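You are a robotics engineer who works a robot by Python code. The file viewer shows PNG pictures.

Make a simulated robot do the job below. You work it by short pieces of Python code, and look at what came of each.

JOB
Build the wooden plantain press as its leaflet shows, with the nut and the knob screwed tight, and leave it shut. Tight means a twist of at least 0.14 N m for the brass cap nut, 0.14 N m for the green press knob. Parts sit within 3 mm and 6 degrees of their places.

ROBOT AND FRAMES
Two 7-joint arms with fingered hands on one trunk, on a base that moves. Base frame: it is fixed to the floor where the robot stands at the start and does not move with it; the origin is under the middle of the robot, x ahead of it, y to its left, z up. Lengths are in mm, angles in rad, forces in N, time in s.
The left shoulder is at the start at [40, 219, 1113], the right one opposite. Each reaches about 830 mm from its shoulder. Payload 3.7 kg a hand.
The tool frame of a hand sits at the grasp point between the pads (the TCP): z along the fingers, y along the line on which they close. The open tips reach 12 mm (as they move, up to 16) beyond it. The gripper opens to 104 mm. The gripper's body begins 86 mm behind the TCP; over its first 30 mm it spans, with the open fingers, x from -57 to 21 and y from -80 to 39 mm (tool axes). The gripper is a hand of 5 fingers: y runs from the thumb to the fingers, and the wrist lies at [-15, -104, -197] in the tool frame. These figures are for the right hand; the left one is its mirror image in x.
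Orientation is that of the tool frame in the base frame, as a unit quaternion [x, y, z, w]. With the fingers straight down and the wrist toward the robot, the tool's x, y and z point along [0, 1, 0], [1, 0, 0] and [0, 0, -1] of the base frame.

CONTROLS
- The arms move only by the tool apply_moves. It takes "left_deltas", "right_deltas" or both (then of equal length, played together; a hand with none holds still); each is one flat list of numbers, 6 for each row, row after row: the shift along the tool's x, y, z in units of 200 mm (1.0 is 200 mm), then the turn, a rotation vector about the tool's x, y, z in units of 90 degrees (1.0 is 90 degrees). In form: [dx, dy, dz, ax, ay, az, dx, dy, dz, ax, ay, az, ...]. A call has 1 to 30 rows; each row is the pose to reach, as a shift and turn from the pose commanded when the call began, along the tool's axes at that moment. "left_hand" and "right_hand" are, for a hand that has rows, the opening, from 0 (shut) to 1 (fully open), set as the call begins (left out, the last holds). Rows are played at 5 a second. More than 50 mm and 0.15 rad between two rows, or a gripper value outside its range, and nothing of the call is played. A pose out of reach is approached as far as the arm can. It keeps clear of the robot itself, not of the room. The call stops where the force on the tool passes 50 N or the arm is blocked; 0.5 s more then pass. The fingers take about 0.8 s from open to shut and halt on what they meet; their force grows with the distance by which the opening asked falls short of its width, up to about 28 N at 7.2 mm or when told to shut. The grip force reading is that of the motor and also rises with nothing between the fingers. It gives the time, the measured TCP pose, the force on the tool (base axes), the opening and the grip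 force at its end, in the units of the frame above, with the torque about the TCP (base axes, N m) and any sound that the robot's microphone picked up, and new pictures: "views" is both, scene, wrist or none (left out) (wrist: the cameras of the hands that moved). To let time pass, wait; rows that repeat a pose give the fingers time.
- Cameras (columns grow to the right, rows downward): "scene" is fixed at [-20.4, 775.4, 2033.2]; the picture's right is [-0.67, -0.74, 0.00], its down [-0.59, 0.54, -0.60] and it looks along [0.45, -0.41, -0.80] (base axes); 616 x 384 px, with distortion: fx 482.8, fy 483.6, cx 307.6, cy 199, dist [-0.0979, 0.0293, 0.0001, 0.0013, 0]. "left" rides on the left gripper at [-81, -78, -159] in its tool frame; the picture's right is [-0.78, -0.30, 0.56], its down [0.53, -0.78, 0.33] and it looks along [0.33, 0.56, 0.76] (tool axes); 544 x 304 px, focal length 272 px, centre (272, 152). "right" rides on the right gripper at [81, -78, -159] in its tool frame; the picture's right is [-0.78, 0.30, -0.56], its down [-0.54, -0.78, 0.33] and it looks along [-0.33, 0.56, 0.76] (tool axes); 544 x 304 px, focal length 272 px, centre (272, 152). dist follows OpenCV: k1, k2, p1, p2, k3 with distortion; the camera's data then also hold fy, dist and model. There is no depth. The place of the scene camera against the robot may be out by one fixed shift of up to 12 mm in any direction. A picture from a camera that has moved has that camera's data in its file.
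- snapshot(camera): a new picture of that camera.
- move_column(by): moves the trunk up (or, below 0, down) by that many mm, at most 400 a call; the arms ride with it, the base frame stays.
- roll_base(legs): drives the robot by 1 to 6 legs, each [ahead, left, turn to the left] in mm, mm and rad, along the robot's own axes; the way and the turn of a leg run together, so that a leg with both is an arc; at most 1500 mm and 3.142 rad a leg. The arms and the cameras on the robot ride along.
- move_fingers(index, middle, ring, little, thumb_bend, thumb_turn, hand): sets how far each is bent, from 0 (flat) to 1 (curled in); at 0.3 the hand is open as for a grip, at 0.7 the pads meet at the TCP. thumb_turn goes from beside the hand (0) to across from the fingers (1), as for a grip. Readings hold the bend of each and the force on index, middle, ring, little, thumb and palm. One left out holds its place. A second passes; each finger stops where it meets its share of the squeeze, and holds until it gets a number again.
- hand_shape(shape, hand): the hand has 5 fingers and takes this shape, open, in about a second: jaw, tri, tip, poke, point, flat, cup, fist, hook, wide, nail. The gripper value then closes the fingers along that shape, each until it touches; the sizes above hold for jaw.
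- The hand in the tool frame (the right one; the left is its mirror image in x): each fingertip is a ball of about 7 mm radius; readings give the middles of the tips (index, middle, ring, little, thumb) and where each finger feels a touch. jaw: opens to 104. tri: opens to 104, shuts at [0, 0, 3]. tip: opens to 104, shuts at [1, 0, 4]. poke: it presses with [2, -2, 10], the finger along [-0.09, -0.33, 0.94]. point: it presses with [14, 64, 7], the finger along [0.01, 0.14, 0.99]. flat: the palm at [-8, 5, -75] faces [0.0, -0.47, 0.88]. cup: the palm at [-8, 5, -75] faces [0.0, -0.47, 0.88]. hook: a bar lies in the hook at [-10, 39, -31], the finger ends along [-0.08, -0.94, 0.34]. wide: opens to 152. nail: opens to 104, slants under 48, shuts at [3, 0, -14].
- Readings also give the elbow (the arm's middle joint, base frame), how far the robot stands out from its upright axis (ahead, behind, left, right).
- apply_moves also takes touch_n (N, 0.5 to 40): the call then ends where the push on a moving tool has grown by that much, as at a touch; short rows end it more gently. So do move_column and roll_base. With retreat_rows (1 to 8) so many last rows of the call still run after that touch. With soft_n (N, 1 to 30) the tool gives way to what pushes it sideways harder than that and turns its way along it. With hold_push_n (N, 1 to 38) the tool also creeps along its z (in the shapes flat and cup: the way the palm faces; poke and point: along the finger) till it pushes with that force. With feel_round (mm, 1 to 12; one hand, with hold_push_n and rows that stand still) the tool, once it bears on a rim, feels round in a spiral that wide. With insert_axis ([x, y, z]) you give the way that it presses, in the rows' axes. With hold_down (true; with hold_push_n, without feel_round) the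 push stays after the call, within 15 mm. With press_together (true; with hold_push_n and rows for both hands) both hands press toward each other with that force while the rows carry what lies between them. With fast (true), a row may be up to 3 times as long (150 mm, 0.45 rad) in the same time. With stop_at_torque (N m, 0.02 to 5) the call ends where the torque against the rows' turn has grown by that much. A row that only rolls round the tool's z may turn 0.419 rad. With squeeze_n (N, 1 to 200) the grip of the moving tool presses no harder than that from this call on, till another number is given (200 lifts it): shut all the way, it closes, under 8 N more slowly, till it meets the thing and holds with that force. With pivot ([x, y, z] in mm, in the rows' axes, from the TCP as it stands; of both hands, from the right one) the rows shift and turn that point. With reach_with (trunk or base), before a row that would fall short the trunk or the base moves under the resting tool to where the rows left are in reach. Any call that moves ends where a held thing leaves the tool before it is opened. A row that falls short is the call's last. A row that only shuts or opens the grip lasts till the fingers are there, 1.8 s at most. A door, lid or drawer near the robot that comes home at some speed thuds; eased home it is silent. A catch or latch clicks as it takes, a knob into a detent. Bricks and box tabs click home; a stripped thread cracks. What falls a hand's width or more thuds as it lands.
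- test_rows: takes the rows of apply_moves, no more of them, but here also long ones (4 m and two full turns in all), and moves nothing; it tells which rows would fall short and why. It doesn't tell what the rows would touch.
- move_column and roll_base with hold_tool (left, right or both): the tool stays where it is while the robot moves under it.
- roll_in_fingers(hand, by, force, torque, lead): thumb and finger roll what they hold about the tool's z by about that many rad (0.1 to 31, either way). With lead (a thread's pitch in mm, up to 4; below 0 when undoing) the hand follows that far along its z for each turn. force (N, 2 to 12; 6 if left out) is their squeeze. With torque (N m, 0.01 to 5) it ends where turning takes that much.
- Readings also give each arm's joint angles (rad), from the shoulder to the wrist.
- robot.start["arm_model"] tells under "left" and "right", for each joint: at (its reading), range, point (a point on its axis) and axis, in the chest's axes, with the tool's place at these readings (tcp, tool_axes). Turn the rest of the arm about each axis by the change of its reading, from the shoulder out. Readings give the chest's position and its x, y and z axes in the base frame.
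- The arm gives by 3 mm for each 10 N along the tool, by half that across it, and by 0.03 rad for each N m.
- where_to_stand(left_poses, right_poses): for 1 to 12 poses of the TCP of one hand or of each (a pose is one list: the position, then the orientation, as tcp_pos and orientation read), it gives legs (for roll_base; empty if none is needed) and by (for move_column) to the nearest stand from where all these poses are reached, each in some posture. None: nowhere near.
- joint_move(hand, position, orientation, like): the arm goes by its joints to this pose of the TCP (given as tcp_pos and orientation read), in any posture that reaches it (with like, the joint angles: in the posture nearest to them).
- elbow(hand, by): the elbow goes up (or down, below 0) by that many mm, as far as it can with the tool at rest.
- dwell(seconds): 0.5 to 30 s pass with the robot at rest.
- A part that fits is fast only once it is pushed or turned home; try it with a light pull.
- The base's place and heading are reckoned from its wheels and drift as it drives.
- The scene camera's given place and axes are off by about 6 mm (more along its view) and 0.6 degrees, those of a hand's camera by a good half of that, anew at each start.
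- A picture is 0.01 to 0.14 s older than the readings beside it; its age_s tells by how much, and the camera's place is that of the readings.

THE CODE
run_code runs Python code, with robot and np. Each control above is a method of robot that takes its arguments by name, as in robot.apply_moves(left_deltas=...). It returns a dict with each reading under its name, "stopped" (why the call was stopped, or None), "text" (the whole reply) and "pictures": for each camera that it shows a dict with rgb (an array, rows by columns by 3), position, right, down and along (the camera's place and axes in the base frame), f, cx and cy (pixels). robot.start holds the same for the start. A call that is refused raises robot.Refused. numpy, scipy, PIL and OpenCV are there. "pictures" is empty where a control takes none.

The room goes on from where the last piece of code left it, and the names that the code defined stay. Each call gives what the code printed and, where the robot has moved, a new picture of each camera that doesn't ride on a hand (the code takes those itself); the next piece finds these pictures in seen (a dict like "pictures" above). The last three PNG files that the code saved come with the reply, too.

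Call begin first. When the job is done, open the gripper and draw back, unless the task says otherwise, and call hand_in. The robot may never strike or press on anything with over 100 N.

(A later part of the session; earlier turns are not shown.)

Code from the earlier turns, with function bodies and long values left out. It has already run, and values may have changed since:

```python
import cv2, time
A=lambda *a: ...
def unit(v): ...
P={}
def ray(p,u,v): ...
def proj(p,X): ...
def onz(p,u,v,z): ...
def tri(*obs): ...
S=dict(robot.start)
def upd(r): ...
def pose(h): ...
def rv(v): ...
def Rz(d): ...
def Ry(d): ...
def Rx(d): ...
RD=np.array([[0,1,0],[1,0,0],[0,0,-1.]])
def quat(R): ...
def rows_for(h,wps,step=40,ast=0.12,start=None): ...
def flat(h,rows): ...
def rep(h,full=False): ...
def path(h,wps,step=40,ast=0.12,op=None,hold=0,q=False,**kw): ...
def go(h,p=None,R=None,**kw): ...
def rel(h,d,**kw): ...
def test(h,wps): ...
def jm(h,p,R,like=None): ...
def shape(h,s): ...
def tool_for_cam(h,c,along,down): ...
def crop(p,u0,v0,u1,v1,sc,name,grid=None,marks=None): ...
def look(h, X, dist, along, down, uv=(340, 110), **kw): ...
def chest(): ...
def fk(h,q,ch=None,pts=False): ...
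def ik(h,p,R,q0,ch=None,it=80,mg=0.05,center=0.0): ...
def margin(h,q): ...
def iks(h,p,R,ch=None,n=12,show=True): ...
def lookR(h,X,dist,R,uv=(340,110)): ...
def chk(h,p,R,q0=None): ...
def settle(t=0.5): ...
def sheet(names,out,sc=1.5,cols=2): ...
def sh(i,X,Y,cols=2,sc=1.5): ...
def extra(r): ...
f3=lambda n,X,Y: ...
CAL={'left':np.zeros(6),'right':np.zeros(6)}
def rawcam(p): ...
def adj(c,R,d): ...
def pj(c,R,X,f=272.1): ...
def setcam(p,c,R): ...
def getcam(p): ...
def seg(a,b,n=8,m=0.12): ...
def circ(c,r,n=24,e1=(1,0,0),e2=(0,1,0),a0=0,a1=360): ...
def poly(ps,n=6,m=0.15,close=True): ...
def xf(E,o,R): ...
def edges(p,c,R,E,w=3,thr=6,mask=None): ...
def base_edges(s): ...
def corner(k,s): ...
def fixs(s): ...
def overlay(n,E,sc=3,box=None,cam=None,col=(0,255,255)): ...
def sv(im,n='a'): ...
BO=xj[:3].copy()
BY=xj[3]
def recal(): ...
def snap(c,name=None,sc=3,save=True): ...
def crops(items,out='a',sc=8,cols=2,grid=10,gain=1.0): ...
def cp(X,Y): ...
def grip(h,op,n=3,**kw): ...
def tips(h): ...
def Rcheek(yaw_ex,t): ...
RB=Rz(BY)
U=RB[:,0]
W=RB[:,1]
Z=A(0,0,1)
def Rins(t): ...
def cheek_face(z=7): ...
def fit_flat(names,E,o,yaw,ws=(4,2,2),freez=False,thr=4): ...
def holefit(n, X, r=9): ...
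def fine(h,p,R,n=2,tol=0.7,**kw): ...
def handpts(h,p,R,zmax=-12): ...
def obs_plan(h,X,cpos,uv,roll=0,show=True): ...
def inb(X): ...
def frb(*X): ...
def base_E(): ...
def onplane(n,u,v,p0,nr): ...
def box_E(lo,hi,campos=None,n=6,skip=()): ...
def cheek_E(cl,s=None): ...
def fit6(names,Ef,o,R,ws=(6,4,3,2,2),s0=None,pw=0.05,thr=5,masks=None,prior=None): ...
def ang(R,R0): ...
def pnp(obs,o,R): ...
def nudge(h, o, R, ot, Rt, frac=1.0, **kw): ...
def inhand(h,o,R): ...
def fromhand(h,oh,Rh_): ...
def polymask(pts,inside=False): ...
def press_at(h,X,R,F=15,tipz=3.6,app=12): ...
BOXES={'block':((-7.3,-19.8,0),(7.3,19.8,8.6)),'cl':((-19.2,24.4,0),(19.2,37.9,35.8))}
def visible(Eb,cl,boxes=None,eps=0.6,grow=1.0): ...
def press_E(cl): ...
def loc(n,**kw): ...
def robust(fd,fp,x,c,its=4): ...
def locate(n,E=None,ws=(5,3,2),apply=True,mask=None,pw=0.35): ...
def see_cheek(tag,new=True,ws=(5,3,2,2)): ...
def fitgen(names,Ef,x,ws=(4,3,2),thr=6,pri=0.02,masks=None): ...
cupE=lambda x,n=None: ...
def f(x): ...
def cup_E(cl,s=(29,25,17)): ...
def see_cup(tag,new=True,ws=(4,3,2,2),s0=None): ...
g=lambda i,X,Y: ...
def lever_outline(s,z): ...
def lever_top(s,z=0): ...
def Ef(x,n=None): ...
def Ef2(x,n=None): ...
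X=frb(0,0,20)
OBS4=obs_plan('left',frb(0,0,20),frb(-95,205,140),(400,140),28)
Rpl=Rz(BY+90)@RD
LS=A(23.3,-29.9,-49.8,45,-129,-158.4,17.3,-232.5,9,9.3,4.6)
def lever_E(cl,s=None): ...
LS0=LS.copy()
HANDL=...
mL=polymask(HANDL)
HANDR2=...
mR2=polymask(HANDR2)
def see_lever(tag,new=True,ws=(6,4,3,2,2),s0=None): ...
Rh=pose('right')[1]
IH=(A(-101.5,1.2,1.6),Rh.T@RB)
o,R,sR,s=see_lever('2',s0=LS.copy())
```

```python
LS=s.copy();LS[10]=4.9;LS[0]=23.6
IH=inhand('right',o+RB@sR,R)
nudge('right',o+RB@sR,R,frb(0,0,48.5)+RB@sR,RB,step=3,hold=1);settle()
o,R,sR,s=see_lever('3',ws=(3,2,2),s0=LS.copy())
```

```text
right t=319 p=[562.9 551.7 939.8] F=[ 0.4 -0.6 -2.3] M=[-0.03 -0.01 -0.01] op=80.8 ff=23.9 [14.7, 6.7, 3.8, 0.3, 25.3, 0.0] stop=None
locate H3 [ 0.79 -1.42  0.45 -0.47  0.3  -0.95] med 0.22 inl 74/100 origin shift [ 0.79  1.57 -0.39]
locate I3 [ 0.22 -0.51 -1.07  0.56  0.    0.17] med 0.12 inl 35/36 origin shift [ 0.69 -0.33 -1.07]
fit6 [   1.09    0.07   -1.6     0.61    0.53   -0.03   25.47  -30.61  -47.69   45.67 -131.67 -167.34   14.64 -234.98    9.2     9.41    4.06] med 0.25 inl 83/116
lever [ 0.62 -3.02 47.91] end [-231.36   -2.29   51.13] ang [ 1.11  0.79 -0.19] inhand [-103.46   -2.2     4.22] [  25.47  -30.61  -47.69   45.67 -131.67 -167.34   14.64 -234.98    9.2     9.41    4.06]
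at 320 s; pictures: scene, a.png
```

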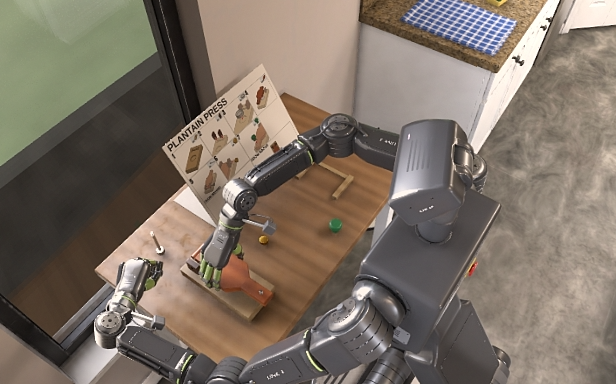

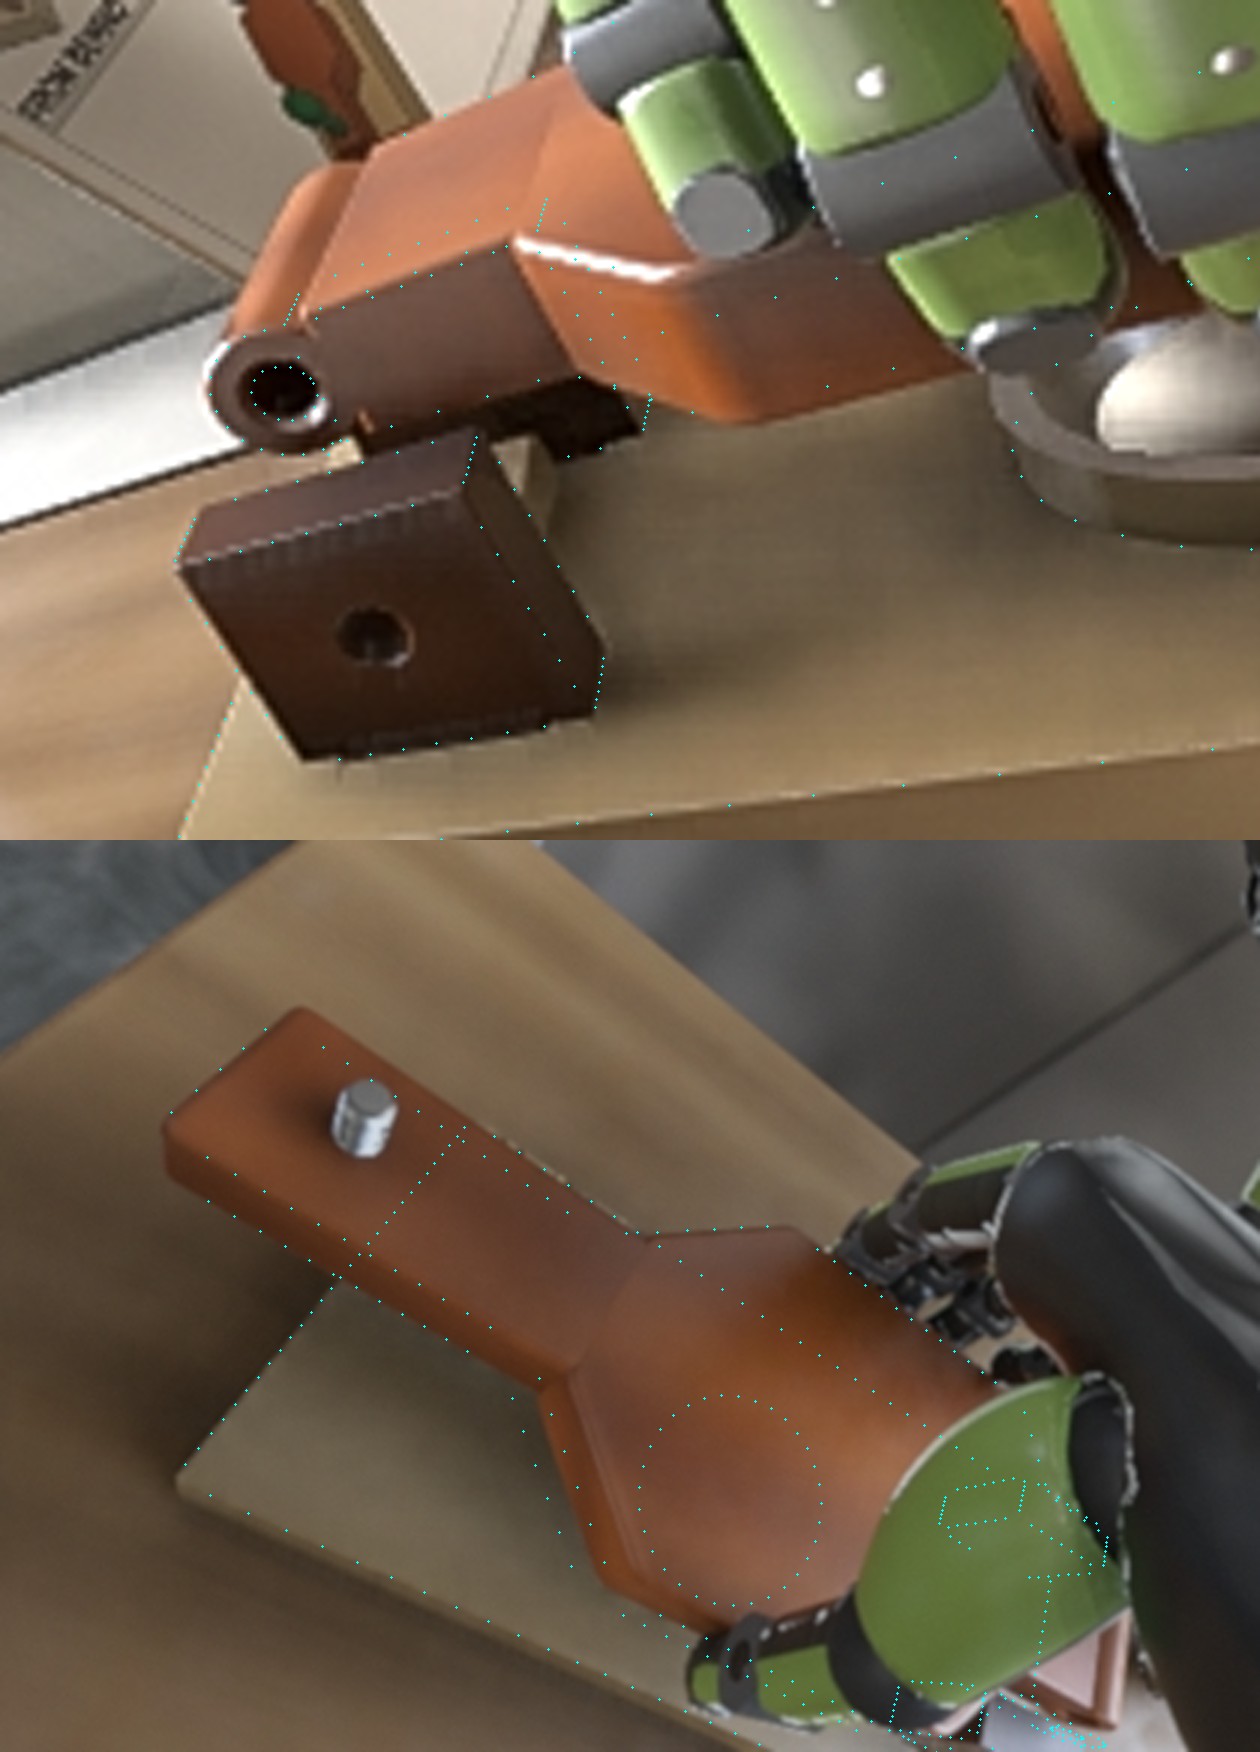

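```python
def lever_masks(n,o,R):
    cam=adj(*rawcam(P[n]),CAL[P[n]['hand']]);ms=[]
    for x0,x1,w in ((-237,-150,19.5),(-160,-28,47),(-32,11,26)):
        pts=A([(x,y,z) for x in (x0,x1) for y in (-w,w) for z in (-12,12)])
        if w==47: pts=A([(x,y*g,z) for x,y in ((-162,19),(-131,48),(-49,48),(-28,26)) for g in (1,-1) for z in (-12,12)])
        X=pts@R.T+o;X=X[(X-cam[0])@cam[1][:,2]>20]
        ms.append(polymask(cv2.convexHull(pj(*cam,X).astype(np.float32))[:,0]))
    return lambda uv:np.all([m(uv) for m in ms],0)
def boxmask(n,b):
    lo,hi=b;return polymask(cv2.convexHull(pj(*getcam(n),A([frb(x,y,z) for x in (lo[0]-1,hi[0]+1) for y in (lo[1],hi[1]) for z in (lo[2],hi[2]+1)])).astype(np.float32))[:,0])
o2,R2_,s2,_=fit6(['H2','I2'],lever_E,frb(-4.83,-1.09,54.61),rv(RB@np.radians([.72,.53,-.94]))@RB,ws=(2,2),prior=A(.1,.1,.1,.3,.3,.3),masks={'I2':mR2,'H2':boxmask('H2',BOXES['cl'])},thr=3,s0=LS.copy())
print(inb(o2),s2);LS=s2.copy()
c,Rc=getcam('I2');IHC=(Rc.T@(o2-c),Rc.T@R2_)
def see_lever(tag,new=True,ws=(4,3,2,2)):
    if new: snap('left','H'+tag,save=False);snap('right','I'+tag,save=False)
    c,Rc=adj(*rawcam(P['I'+tag]),CAL['right']);o,R=c+Rc@IHC[0],Rc@IHC[1]
    m1=lever_masks('H'+tag,o,R);m2=lever_masks('I'+tag,o,R)
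    sL=loc('H'+tag,mask=lambda uv:mL(uv)&m1(uv),ws=(6,4,3,2))
    sR=loc('I'+tag,mask=lambda uv:mR2(uv)&m2(uv),ws=(6,4,3,2))
    c,Rc=getcam('I'+tag);o,R=c+Rc@IHC[0],Rc@IHC[1];print('right only',inb(o),ang(R,RB))
    o,R,s,Es=fit6(['H'+tag,'I'+tag],lever_E,o,R,ws=ws,prior=A(.1,.1,.1,.3,.3,.3),masks={'I'+tag:mR2,'H'+tag:boxmask('H'+tag,BOXES['cl'])},thr=3)
    print('lever',inb(o),'end',inb(o-232*R[:,0]),'ang',ang(R,RB))
    Eb=lambda n:xf(press_E(inb(getcam(n)[0])),BO,RB)
    sv(np.vstack([overlay('H'+tag,np.vstack([Es[0],Eb('H'+tag)]),6,(330,60,544,200))[:,:1260],overlay('I'+tag,np.vstack([Eb('I'+tag),Es[1]]),3,(0,0,420,304))]))
    return o,R,sR
o,R,sR=see_lever('3',False)
```

```text
fit6 [   0.32    0.05    0.05    0.01   -0.03   -0.02   24.1   -31.09  -50.55   45.15 -129.59 -160.61   17.31 -235.29    9.45    9.27    5.11] med 0.12 inl 119/142
[-4.51 -1.11 54.66] [  24.1   -31.09  -50.55   45.15 -129.59 -160.61   17.31 -235.29    9.45    9.27    5.11]
locate H3 [ 0.95 -1.37  0.36 -0.42  0.06 -1.01] med 0.21 inl 70/93 origin shift [ 0.77  1.56 -0.41]
locate I3 [-0.29 -0.47 -0.12  0.38 -0.27  0.07] med 0.09 inl 29/29 origin shift [ 0.83 -0.47  0.09]
right only [ 0.65 -0.54 48.98] [-0.17 -0.03 -0.36]
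fit6 [-0.05 -0.06 -0.1   0.09  0.01 -0.02] med 0.21 inl 99/130
lever [ 0.59 -0.59 48.89] end [-231.4     1.05   48.67] ang [-0.01 -0.05 -0.4 ]
at 320 s; pictures: a.png
```

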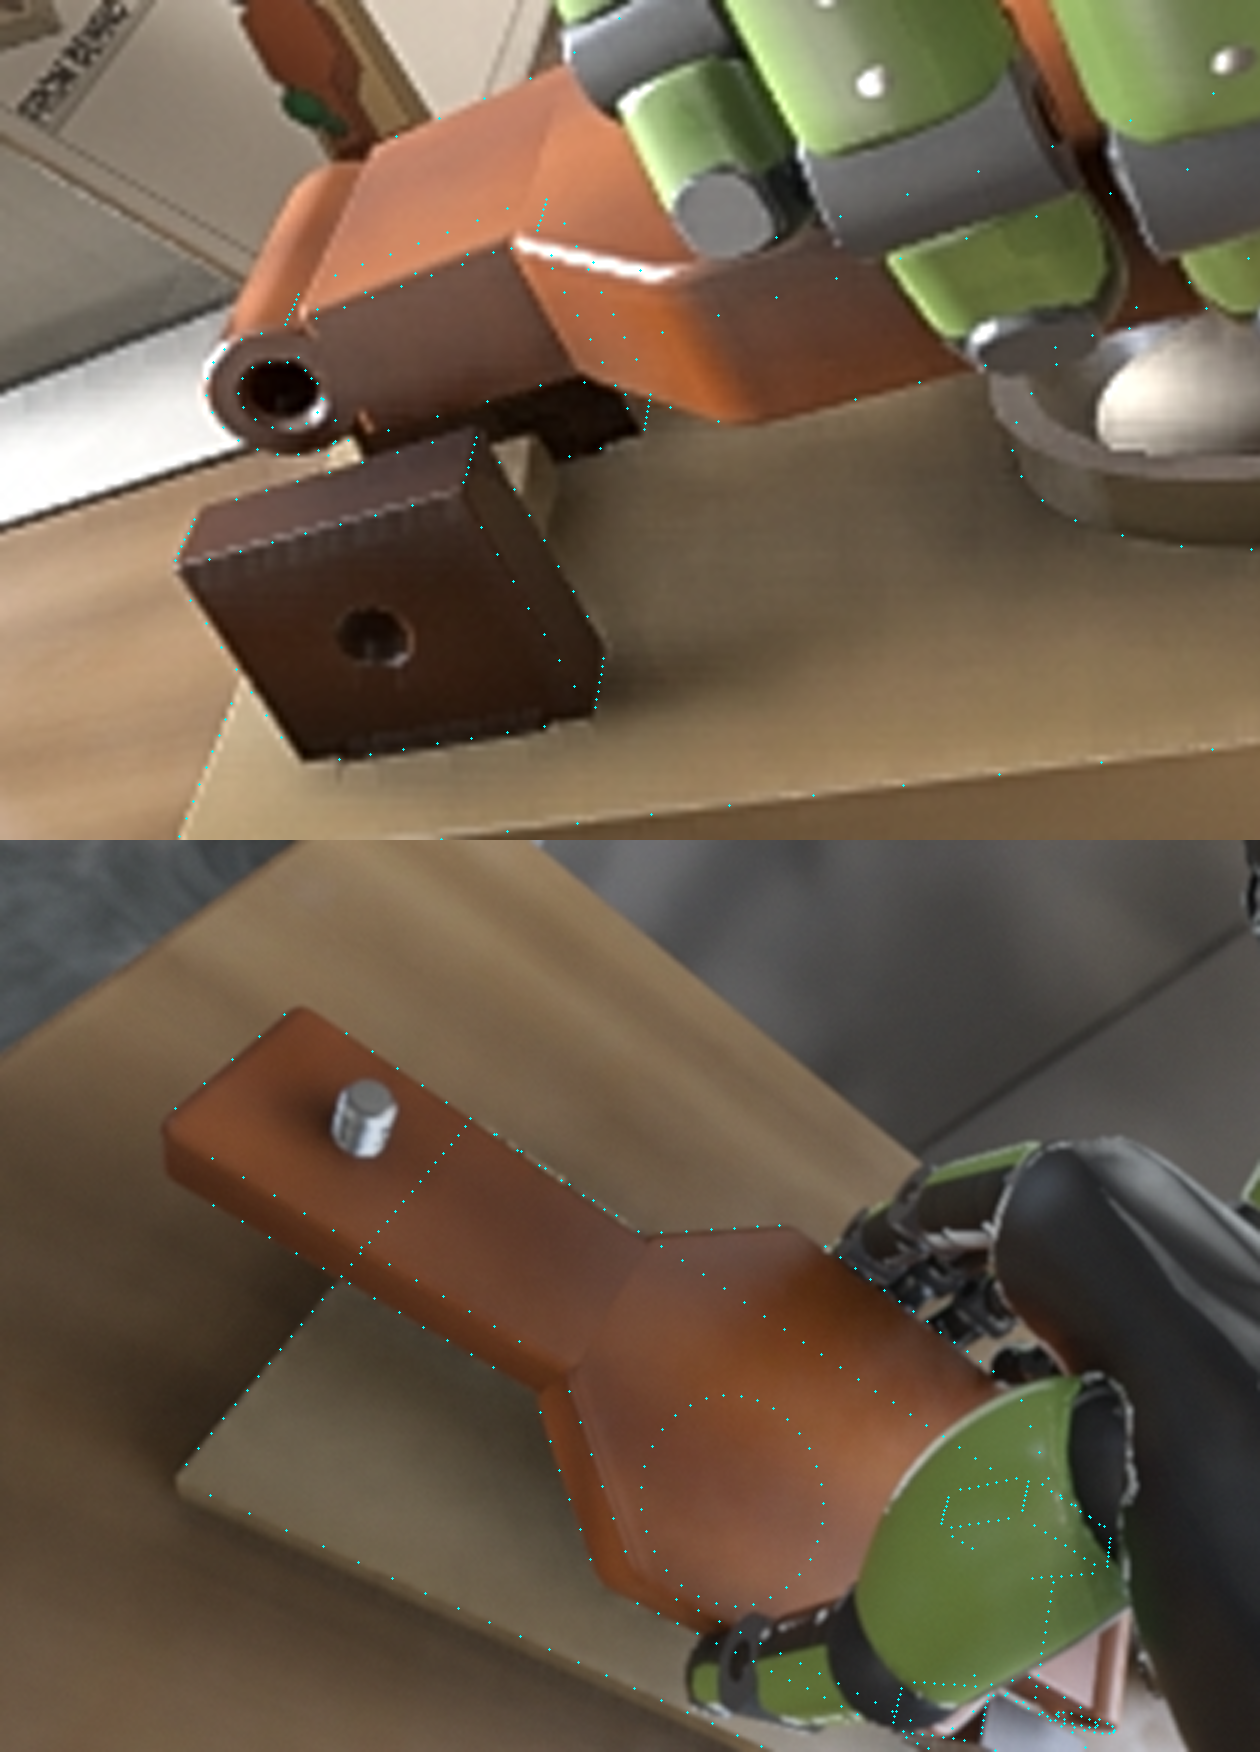

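```python
nudge('right',o+RB@sR,R,frb(0,0,48.9)+RB@sR,RB,step=3,hold=1)
rel('right',-16*Z,step=1.2,touch_n=2.5);settle()
o,R,sR=see_lever('4')
```

```text
right t=320 p=[563.1 551.4 940. ] F=[ 0.  -0.3 -1.5] M=[-0.02  0.    0.04] op=80.8 ff=23.6 [14.7, 6.7, 3.9, 0.3, 25.3, 0.0] stop=None
right t=323 p=[562.4 554.3 925.4] F=[ 0.2 -0.3 -1.9] M=[ 0.03 -0.03 -0.04] op=80.7 ff=24.4 [14.9, 6.9, 3.7, 0.2, 25.5, 0.0] stop=None
locate H4 [ 0.14 -1.28  0.05 -0.5   0.6  -1.55] med 0.14 inl 50/64 origin shift [ 0.92  1.09 -0.83]
locate I4 [-0.5  -1.38  1.48  0.74 -0.06 -0.16] med 0.12 inl 33/35 origin shift [ 0.93 -2.36  0.97]
right only [-0.53  1.36 32.32] [-0.28 -0.01  0.19]
fit6 [ 0.2  -0.52  0.88 -0.04 -0.18 -0.09] med 0.19 inl 84/107
lever [-0.45  0.81 33.2 ] end [-232.45    0.74   31.89] ang [-0.43 -0.32  0.02]
at 324 s; pictures: scene, a.png
```

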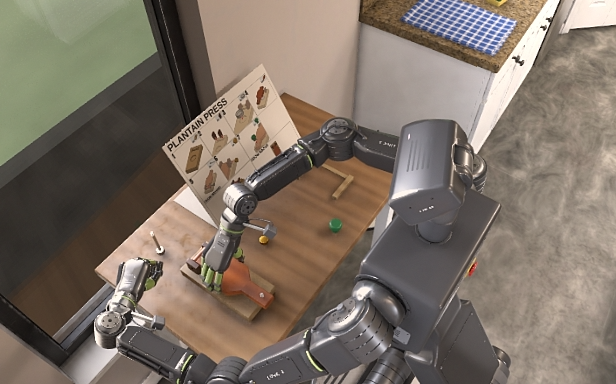

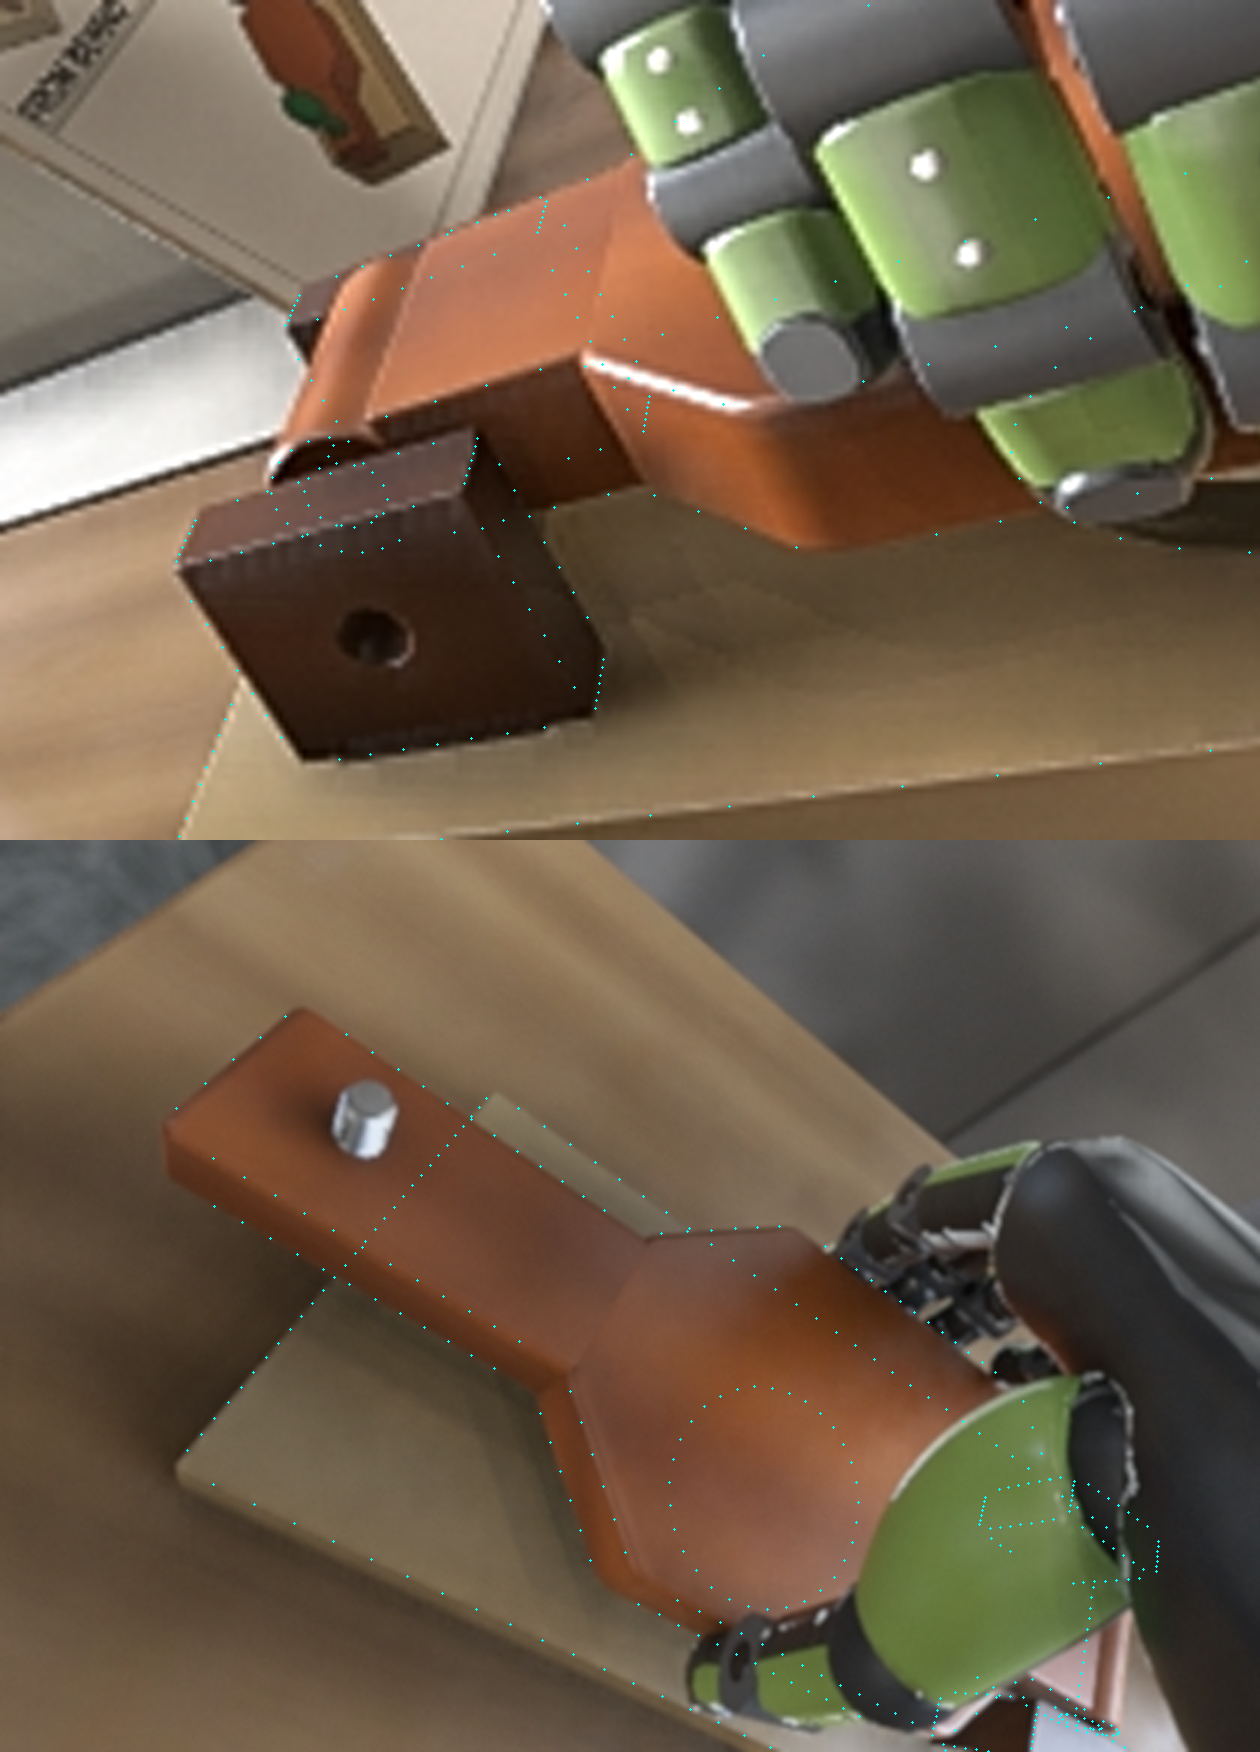

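```python
rel('right',-12.5*Z+0.4*U-0.5*W,step=1.2,touch_n=2.5);settle()
o,R,sR=see_lever('5')
```

```text
right t=326 p=[563.2 552.8 910.4] F=[ 0.   0.3 -2.3] M=[ 0.04 -0.02  0.  ] op=80.7 ff=23.6 [14.8, 7.1, 3.9, 0.1, 25.9, 0.0] stop=None
locate H5 [ 0.33 -1.99  0.02 -1.32  0.4  -1.03] med 0.18 inl 73/91 origin shift [ 0.87  1.03 -0.68]
locate I5 [-2.35 -1.58  5.28  0.63 -1.25 -1.25] med 0.15 inl 35/36 origin shift [ 1.65 -4.07  5.28]
right only [-0.95  4.35 15.45] [-0.35  0.05  0.47]
fit6 [ 0.45  1.66 -3.66  1.02  0.96  0.37] med 0.23 inl 73/91
lever [-0.15  5.87 11.79] end [-232.03    0.96   17.41] ang [1.95 1.41 1.19]
at 327 s; pictures: scene, a.png
```

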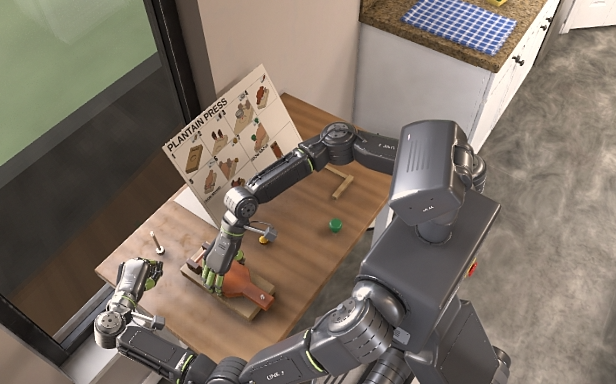

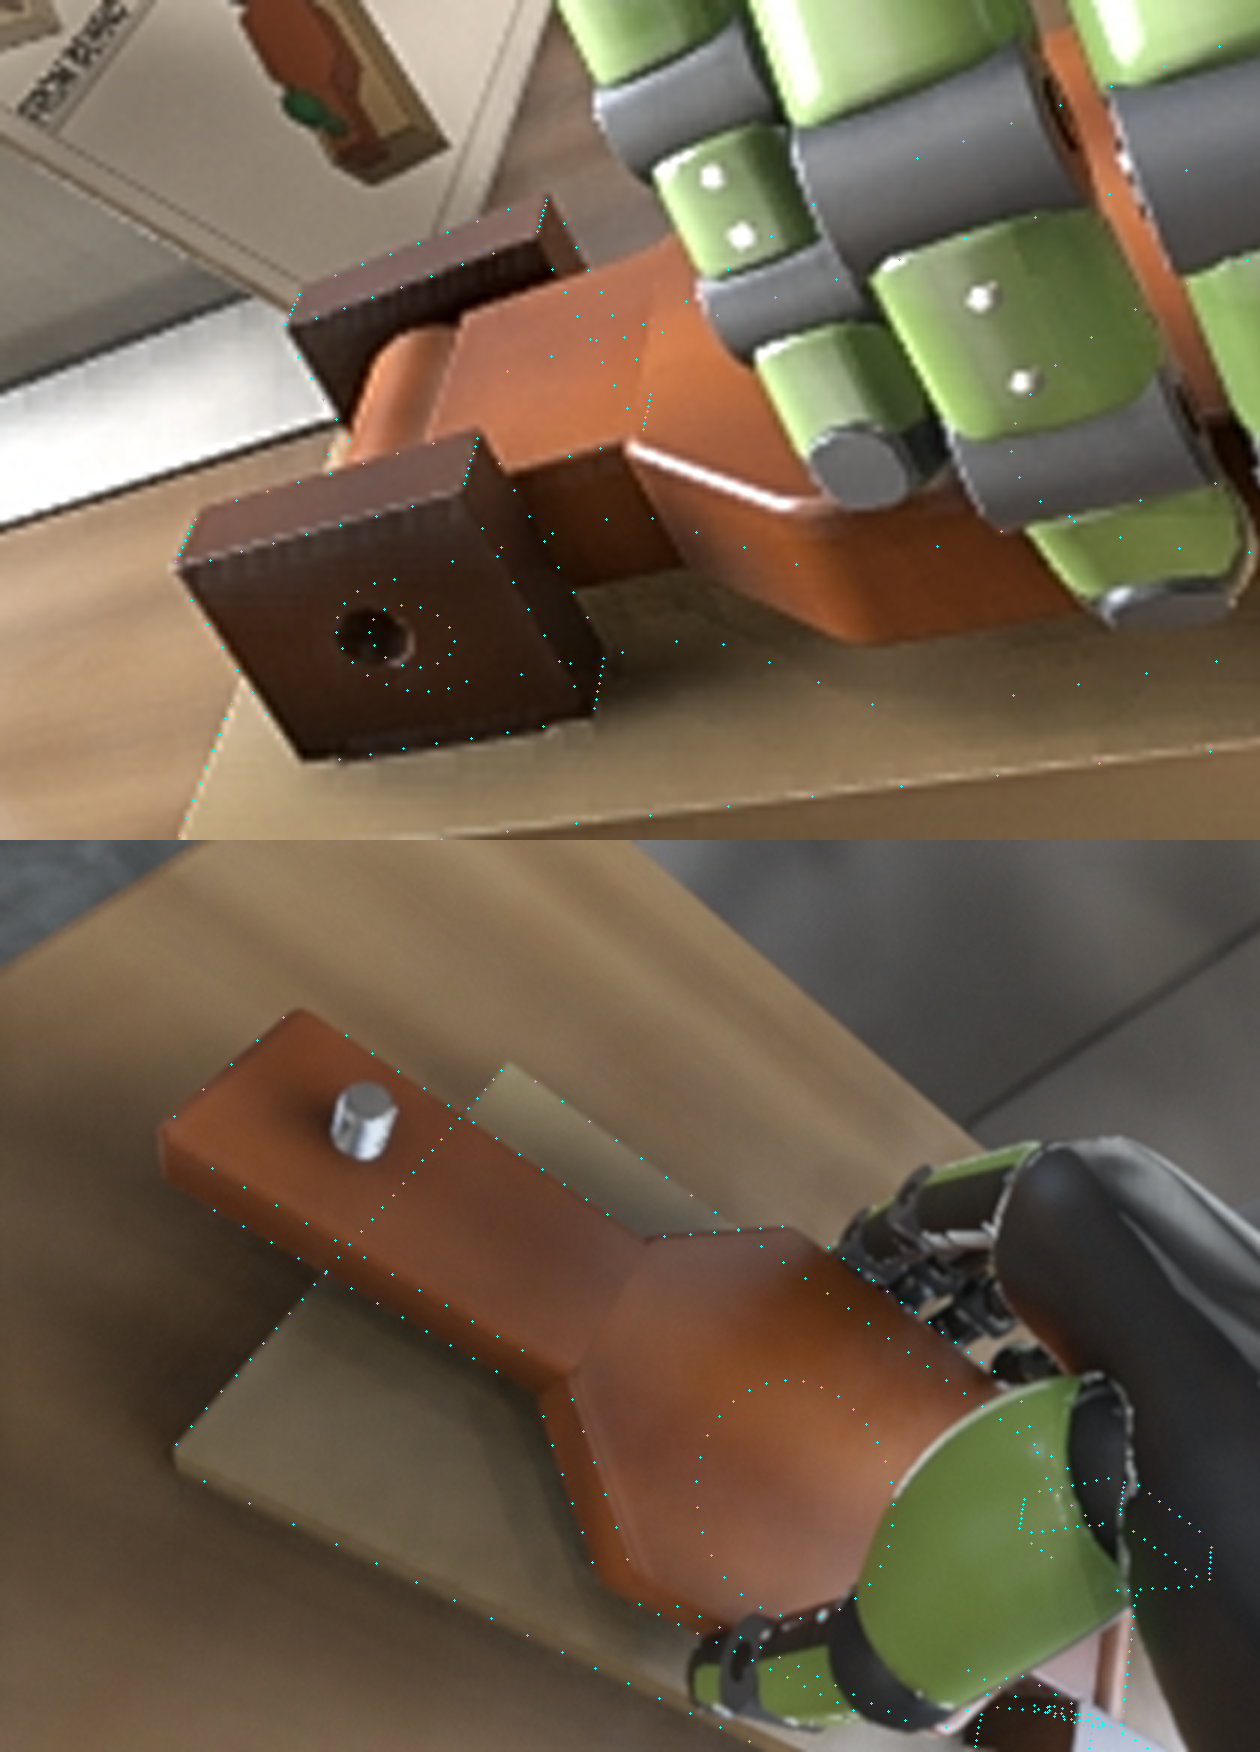

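```python
def lever_left(n,o0,pr=A(.1,.5,.2,1,1,1),ws=(3,2,2),mask=None):
    m=boxmask(n,BOXES['cl']);mm=(lambda uv:m(uv)&mask(uv)) if mask else m
    o,R,s,Es=fit6([n],lever_E,o0,RB,ws=ws,prior=pr,masks={n:mm},thr=3)
    print('lever',inb(o),'ang',ang(R,RB));return o,R,Es
fm=polymask([(425,40),(437,92),(460,147),(476,150),(490,150),(512,168),(560,170),(560,40)])
o,R,Es=lever_left('H5',frb(0,0.3,20.3),mask=fm)
crops([('H5',420,135,70,50,Es[0])],sc=10,cols=1,gain=1.2)
settle(1);print(S['right_mean force'])
```

```text
fit6 [-0.04  0.01 -0.37 -0.    0.03 -0.03] med 0.09 inl 20/23
lever [-0.04  0.32 19.93] ang [ 0.01  0.05 -0.06]
[0.01, -0.02, -2.11]
at 328 s; pictures: scene, a.png
```

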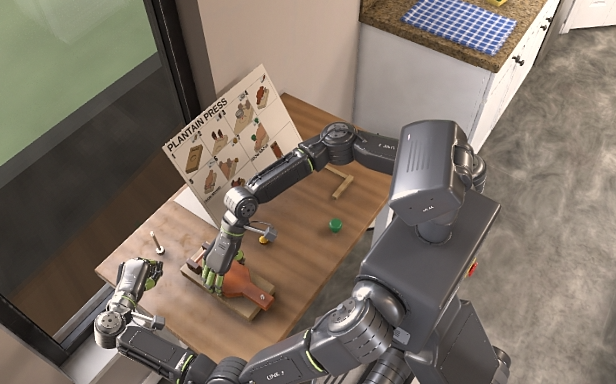

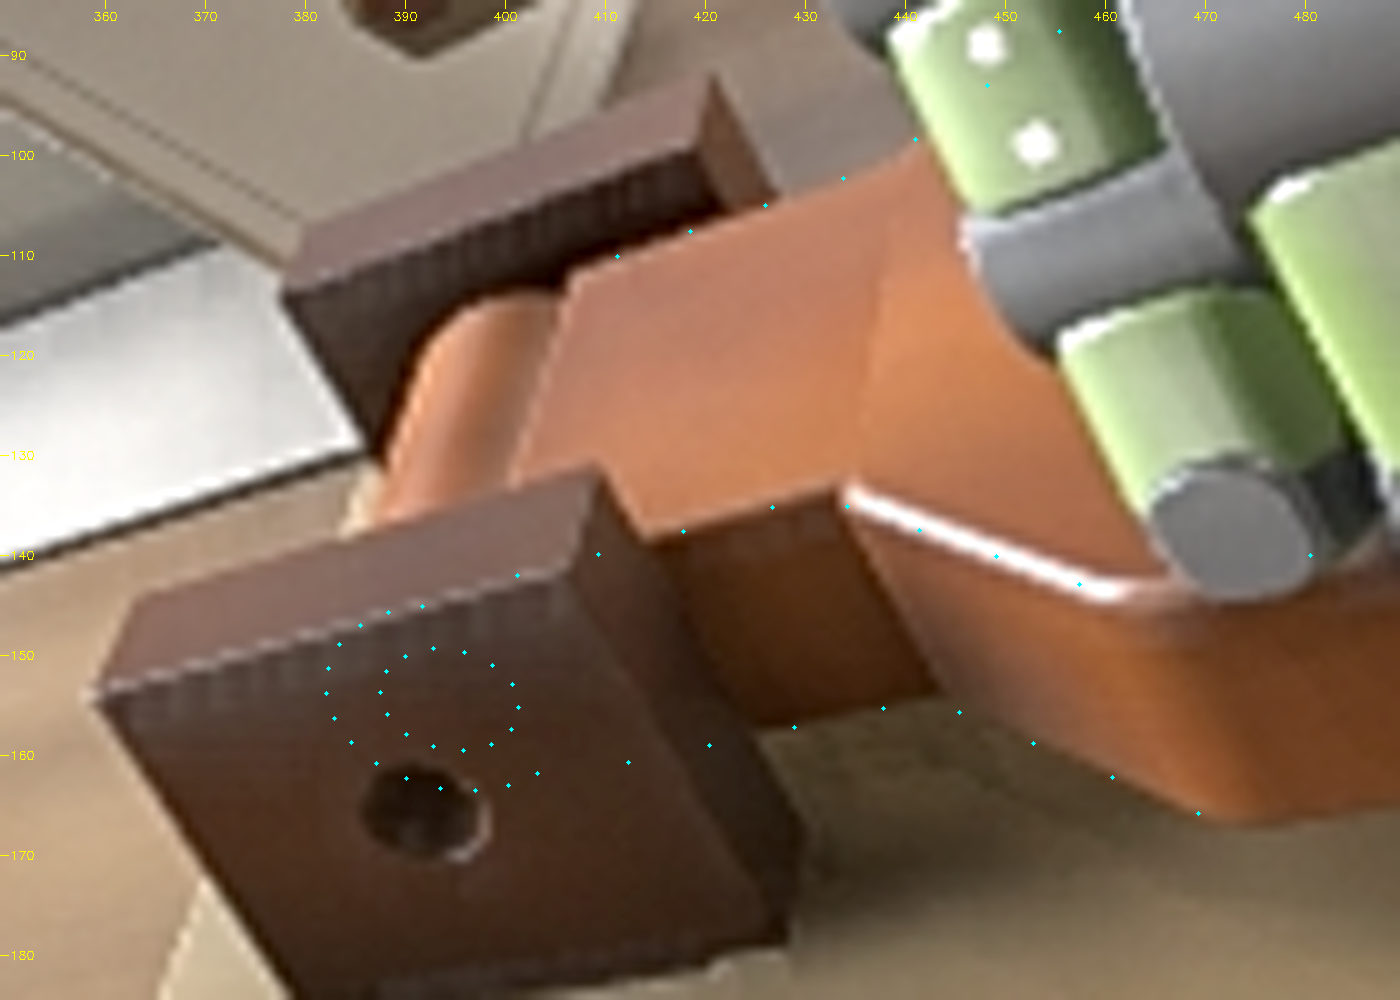

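```python
rel('right',-5*Z,step=0.6,touch_n=3.5);settle(1);print(S['right_mean force'])
snap('left','H6',save=False);setcam(P['H6'],*getcam('H5'));o,R,Es=lever_left('H6',frb(0,0.3,18.4),mask=fm)
grip('right',1.0,n=5)
rel('right',25*Z,step=5,touch_n=3)
rel('right',70*Z,step=15);settle()
snap('left','H7',save=False);setcam(P['H7'],*getcam('H5'));o,R,Es=lever_left('H7',frb(0,0.3,18.4),pr=A(.1,.3,.2,.3,.3,.3))
snap('right','I7')
sv(overlay('H7',Es[0],6,(330,40,544,230)))
```

```text
>> stopped in row 5 (right hand): the force on the tool changed by as much as was asked; the commanded pose now lies on the row's line, as far along as the tool got
right t=330 p=[563.3 552.6 910.7] F=[-0.9 -0.6 -0.2] M=[ 0.   -0.06  0.01] op=80.7 ff=24.5 [14.8, 7.0, 3.9, 0.2, 25.5, 0.1] stop=stopped in row 5 (right hand): the force on the tool changed by as much as was asked; the commanded pose now lies on the row's line, as far along as the tool got
[-0.17, 0.35, -1.41]
fit6 [-0.68 -0.14  1.37  0.08 -0.1  -0.16] med 0.10 inl 20/23
lever [-0.69  0.32 19.77] ang [ 0.12 -0.22 -0.3 ]
right t=338 p=[562.2 554.3 934.5] F=[0.1 0.  0.6] M=[-0.02  0.02  0.05] op=96.0 ff=0.0 [0.1, 0.1, 0.0, 0.0, 0.0, 0.1] stop=None
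right t=339 p=[ 563.3  552.7 1004.8] F=[ 0.2 -0.4 -0.4] M=[ 0.01 -0.02  0.  ] op=96.0 ff=0.0 [0.0, 0.1, 0.0, 0.0, 0.0, 0.0] stop=None
fit6 [ 2.72 -2.99 -0.61 -0.01  0.67 -1.12] med 0.12 inl 29/34
lever [ 2.01 -3.21 17.79] ang [ 0.26  1.26 -2.13]
at 341 s; pictures: scene, I7.png, a.png
```

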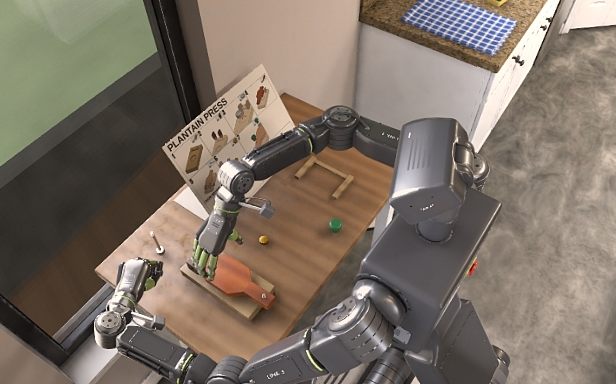

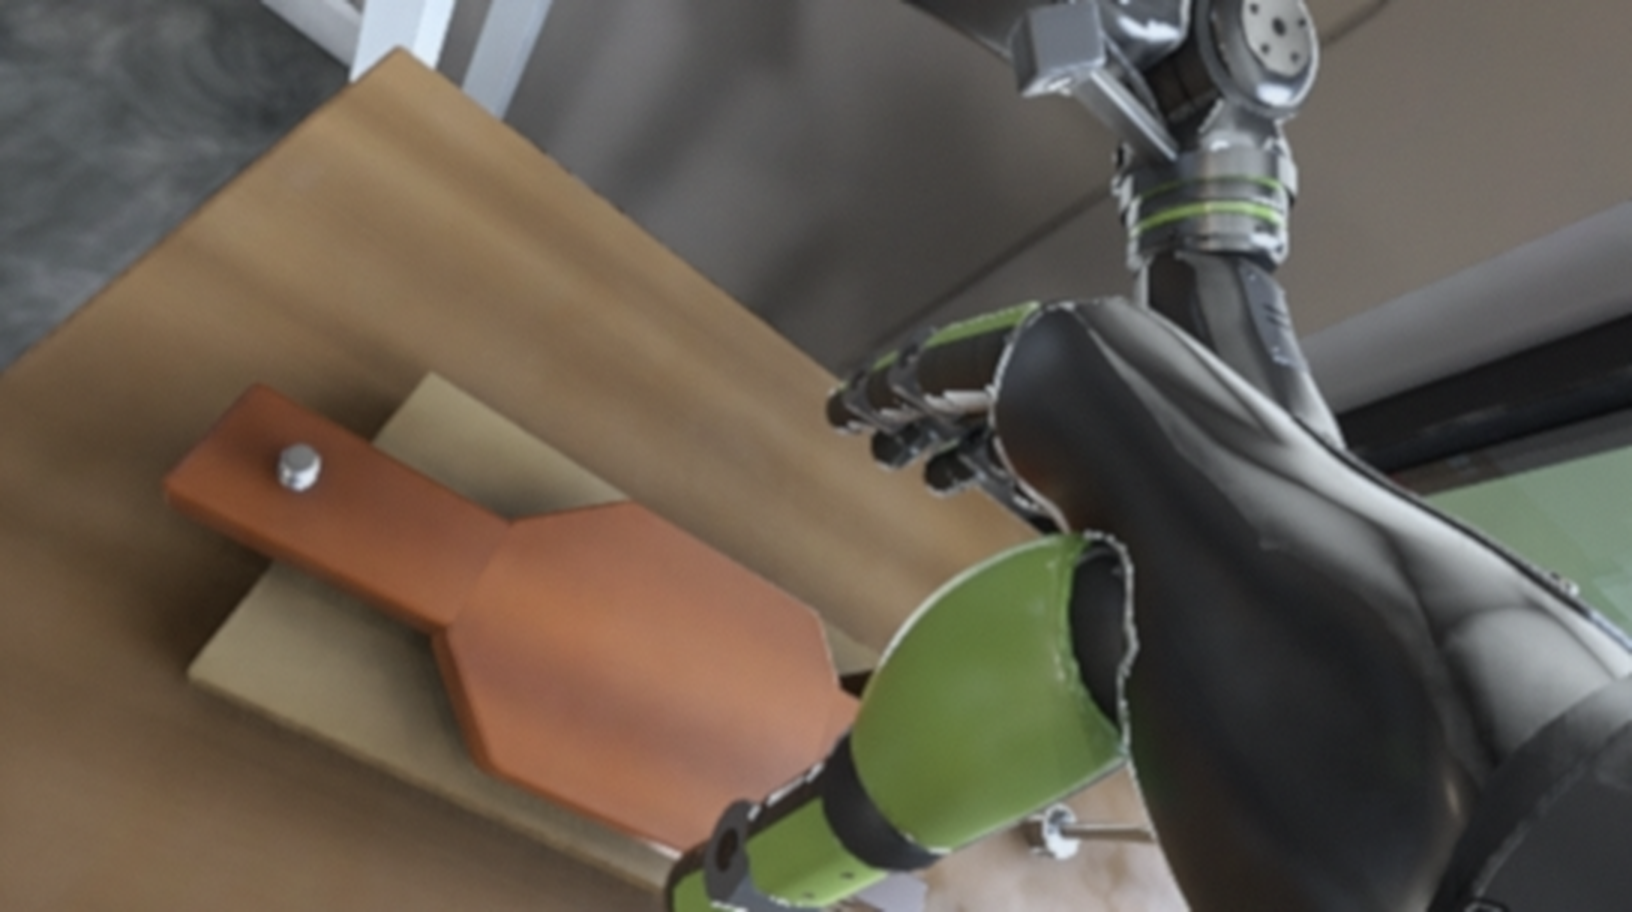

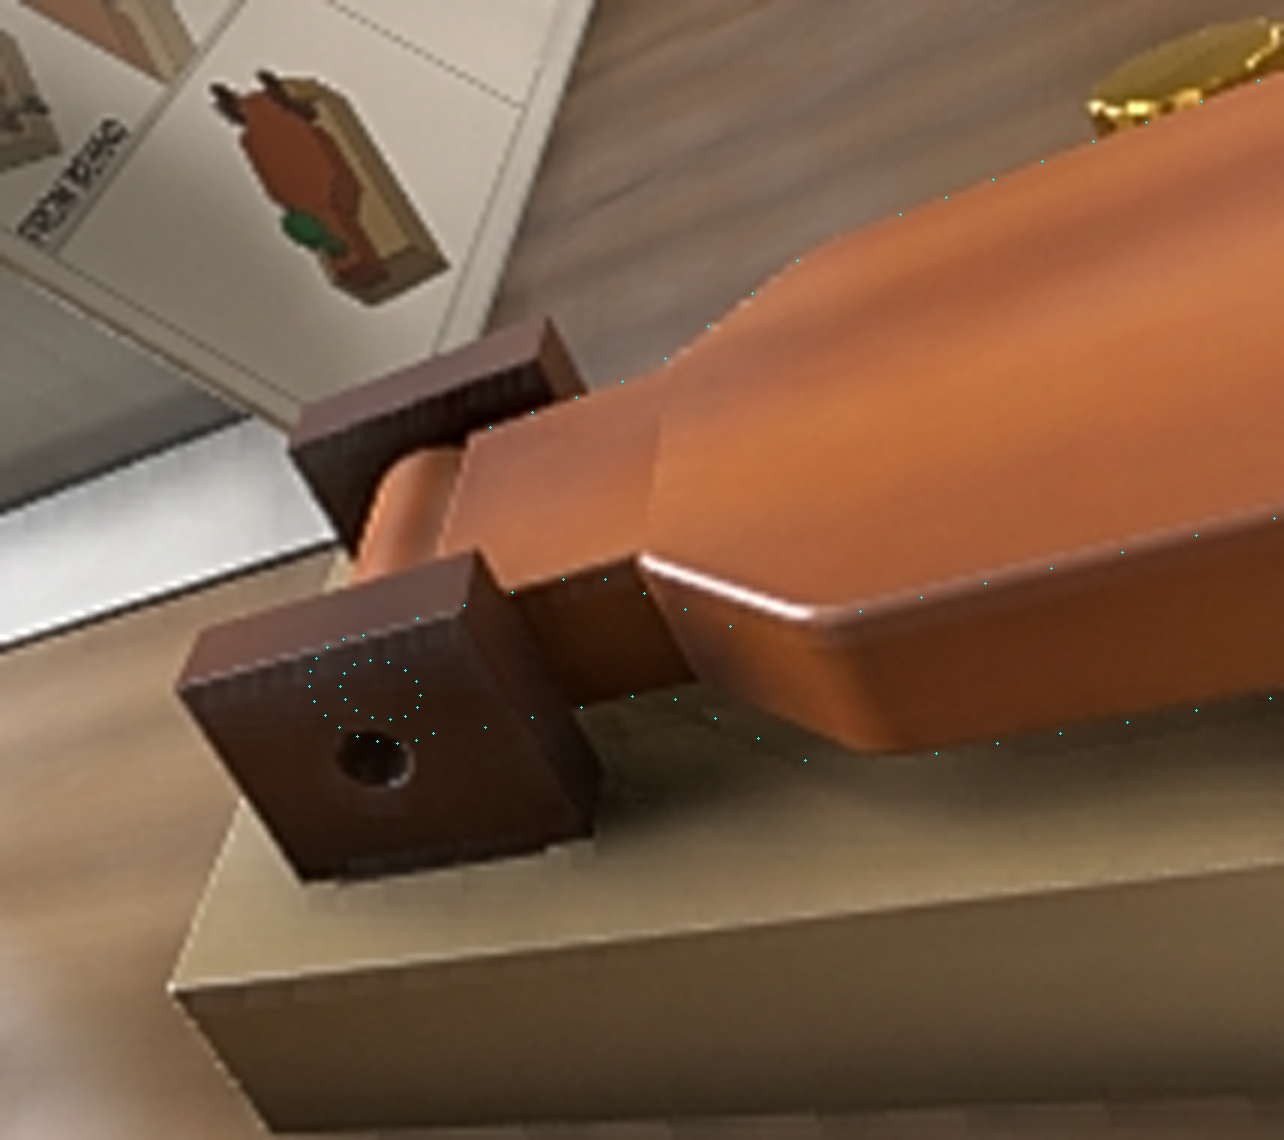

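```python
go('right',[600,330,1030],Rz(70)@RD)
shape('right','fist')
HN=frb(-15,0,25)
vs=[(Rz(-15)@Rx(-10)@Ry(35)@RD,215,(400,130)),(Rz(20)@Ry(15)@RD,220,(390,110)),(Rz(30)@Rx(20)@Ry(20)@RD,220,(390,110))]
for R,d,uv in vs:
    p=lookR('left',HN,d,R,uv);chk('left',p,R);hp=inb(handpts('left',p,R));print('   tcp',inb(p),'cam',hp[-1],'zmin',hp[:,2].min(),'bolt',np.linalg.norm(hp[hp[:,2]<95][:,:2]-A(138,37),axis=1).min())
```

```text
right t=344 p=[ 597.7  331.3 1029.5] F=[-0.1  0.1 -0.1] M=[-0.02 -0.04 -0.04] op=96.0 ff=0.1 [0.0, 0.1, 0.1, 0.0, 0.0, 0.1] stop=None
  chk [682. 670. 935.] e 0.000 q [ 1.36  0.42 -1.06  0.6   1.29 -1.67 -0.34] m 0.34 elb [ 433.  669. 1138.] wr [ 723.  714. 1150.]
   tcp [39.78 86.51 45.35] cam [ 41.18  30.1  231.74] zmin 33.899914885567 bolt 47.033013908556
  chk [594. 659. 954.] e 0.000 q [ 1.14  1.01 -1.07  1.83  1.09 -1.5   0.86] m 0.51 elb [ 283.  786. 1123.] wr [ 542.  656. 1172.]
   tcp [-49.24  95.88  64.64] cam [-72.59  11.12 238.41] zmin 74.89774728189207 bolt 151.69356406331306
  chk [593. 633. 987.] e 0.000 q [ 1.62  0.76 -1.6   1.71  1.21 -1.79  1.17] m 0.22 elb [ 367.  747. 1201.] wr [ 597.  564. 1200.]
Traceback (most recent call last):
  File "code85", line 7, in <module>
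    p=lookR('left',HN,d,R,uv);chk('left',p,R);hp=inb(handpts('left',p,R));print('   tcp',inb(p),'cam',hp[-1],'zmin',hp[:,2].min(),'bolt',np.linalg.norm(hp[hp[:,2]<95][:,:2]-A(138,37),axis=1).min())
                                                                                                                                         ~~~~~~~~~~~~~~~~~~~~~~~~~~~~~~~~~~~~~~~~~~~~~~~~~~~~~~~~~^^
ValueError: zero-size array to reduction operation minimum which has no identity
at 346 s; pictures: scene
```

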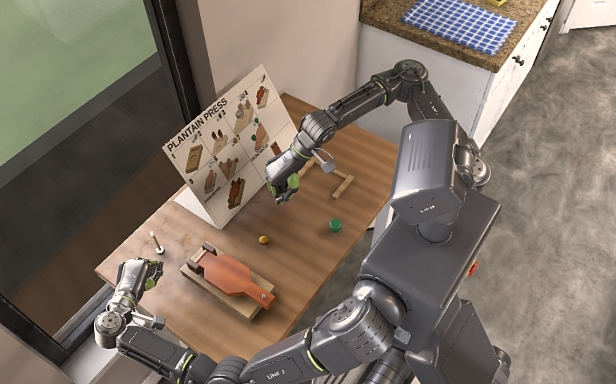

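```python
vs=[(Rz(20)@Ry(15)@RD,220,(390,110)),(Rz(0)@Rx(-5)@Ry(30)@RD,220,(410,120)),(Rz(30)@Rx(20)@Ry(20)@RD,220,(390,110))]
rel('left',-50*U+30*Z,step=15)
for i,(R,d,uv) in enumerate(vs):
    p=lookR('left',HN,d,R,uv);hp=inb(handpts('left',p,R));print(inb(p),hp[:,0].max())
    go('left',p,R,step=20,q=True);settle();snap('left',f'J{i+1}',save=False)
sheet(['J1','J2','J3'],'a')
```

```text
left t=347 p=[641.  681.9 980.1] F=[-0.8 -0.3 -0.1] M=[-0.04  0.02 -0.04] op=0.0 ff=0.1 [0.1, 0.0, 0.0, 0.1, 0.1, 0.0] stop=None
[-49.24  95.88  64.64] 15.374714390092251
[ 11.92 106.45  58.27] 106.3839598222279
[-55.94  70.33  97.9 ] 26.913676101243954
at 355 s; pictures: scene, a.png
```

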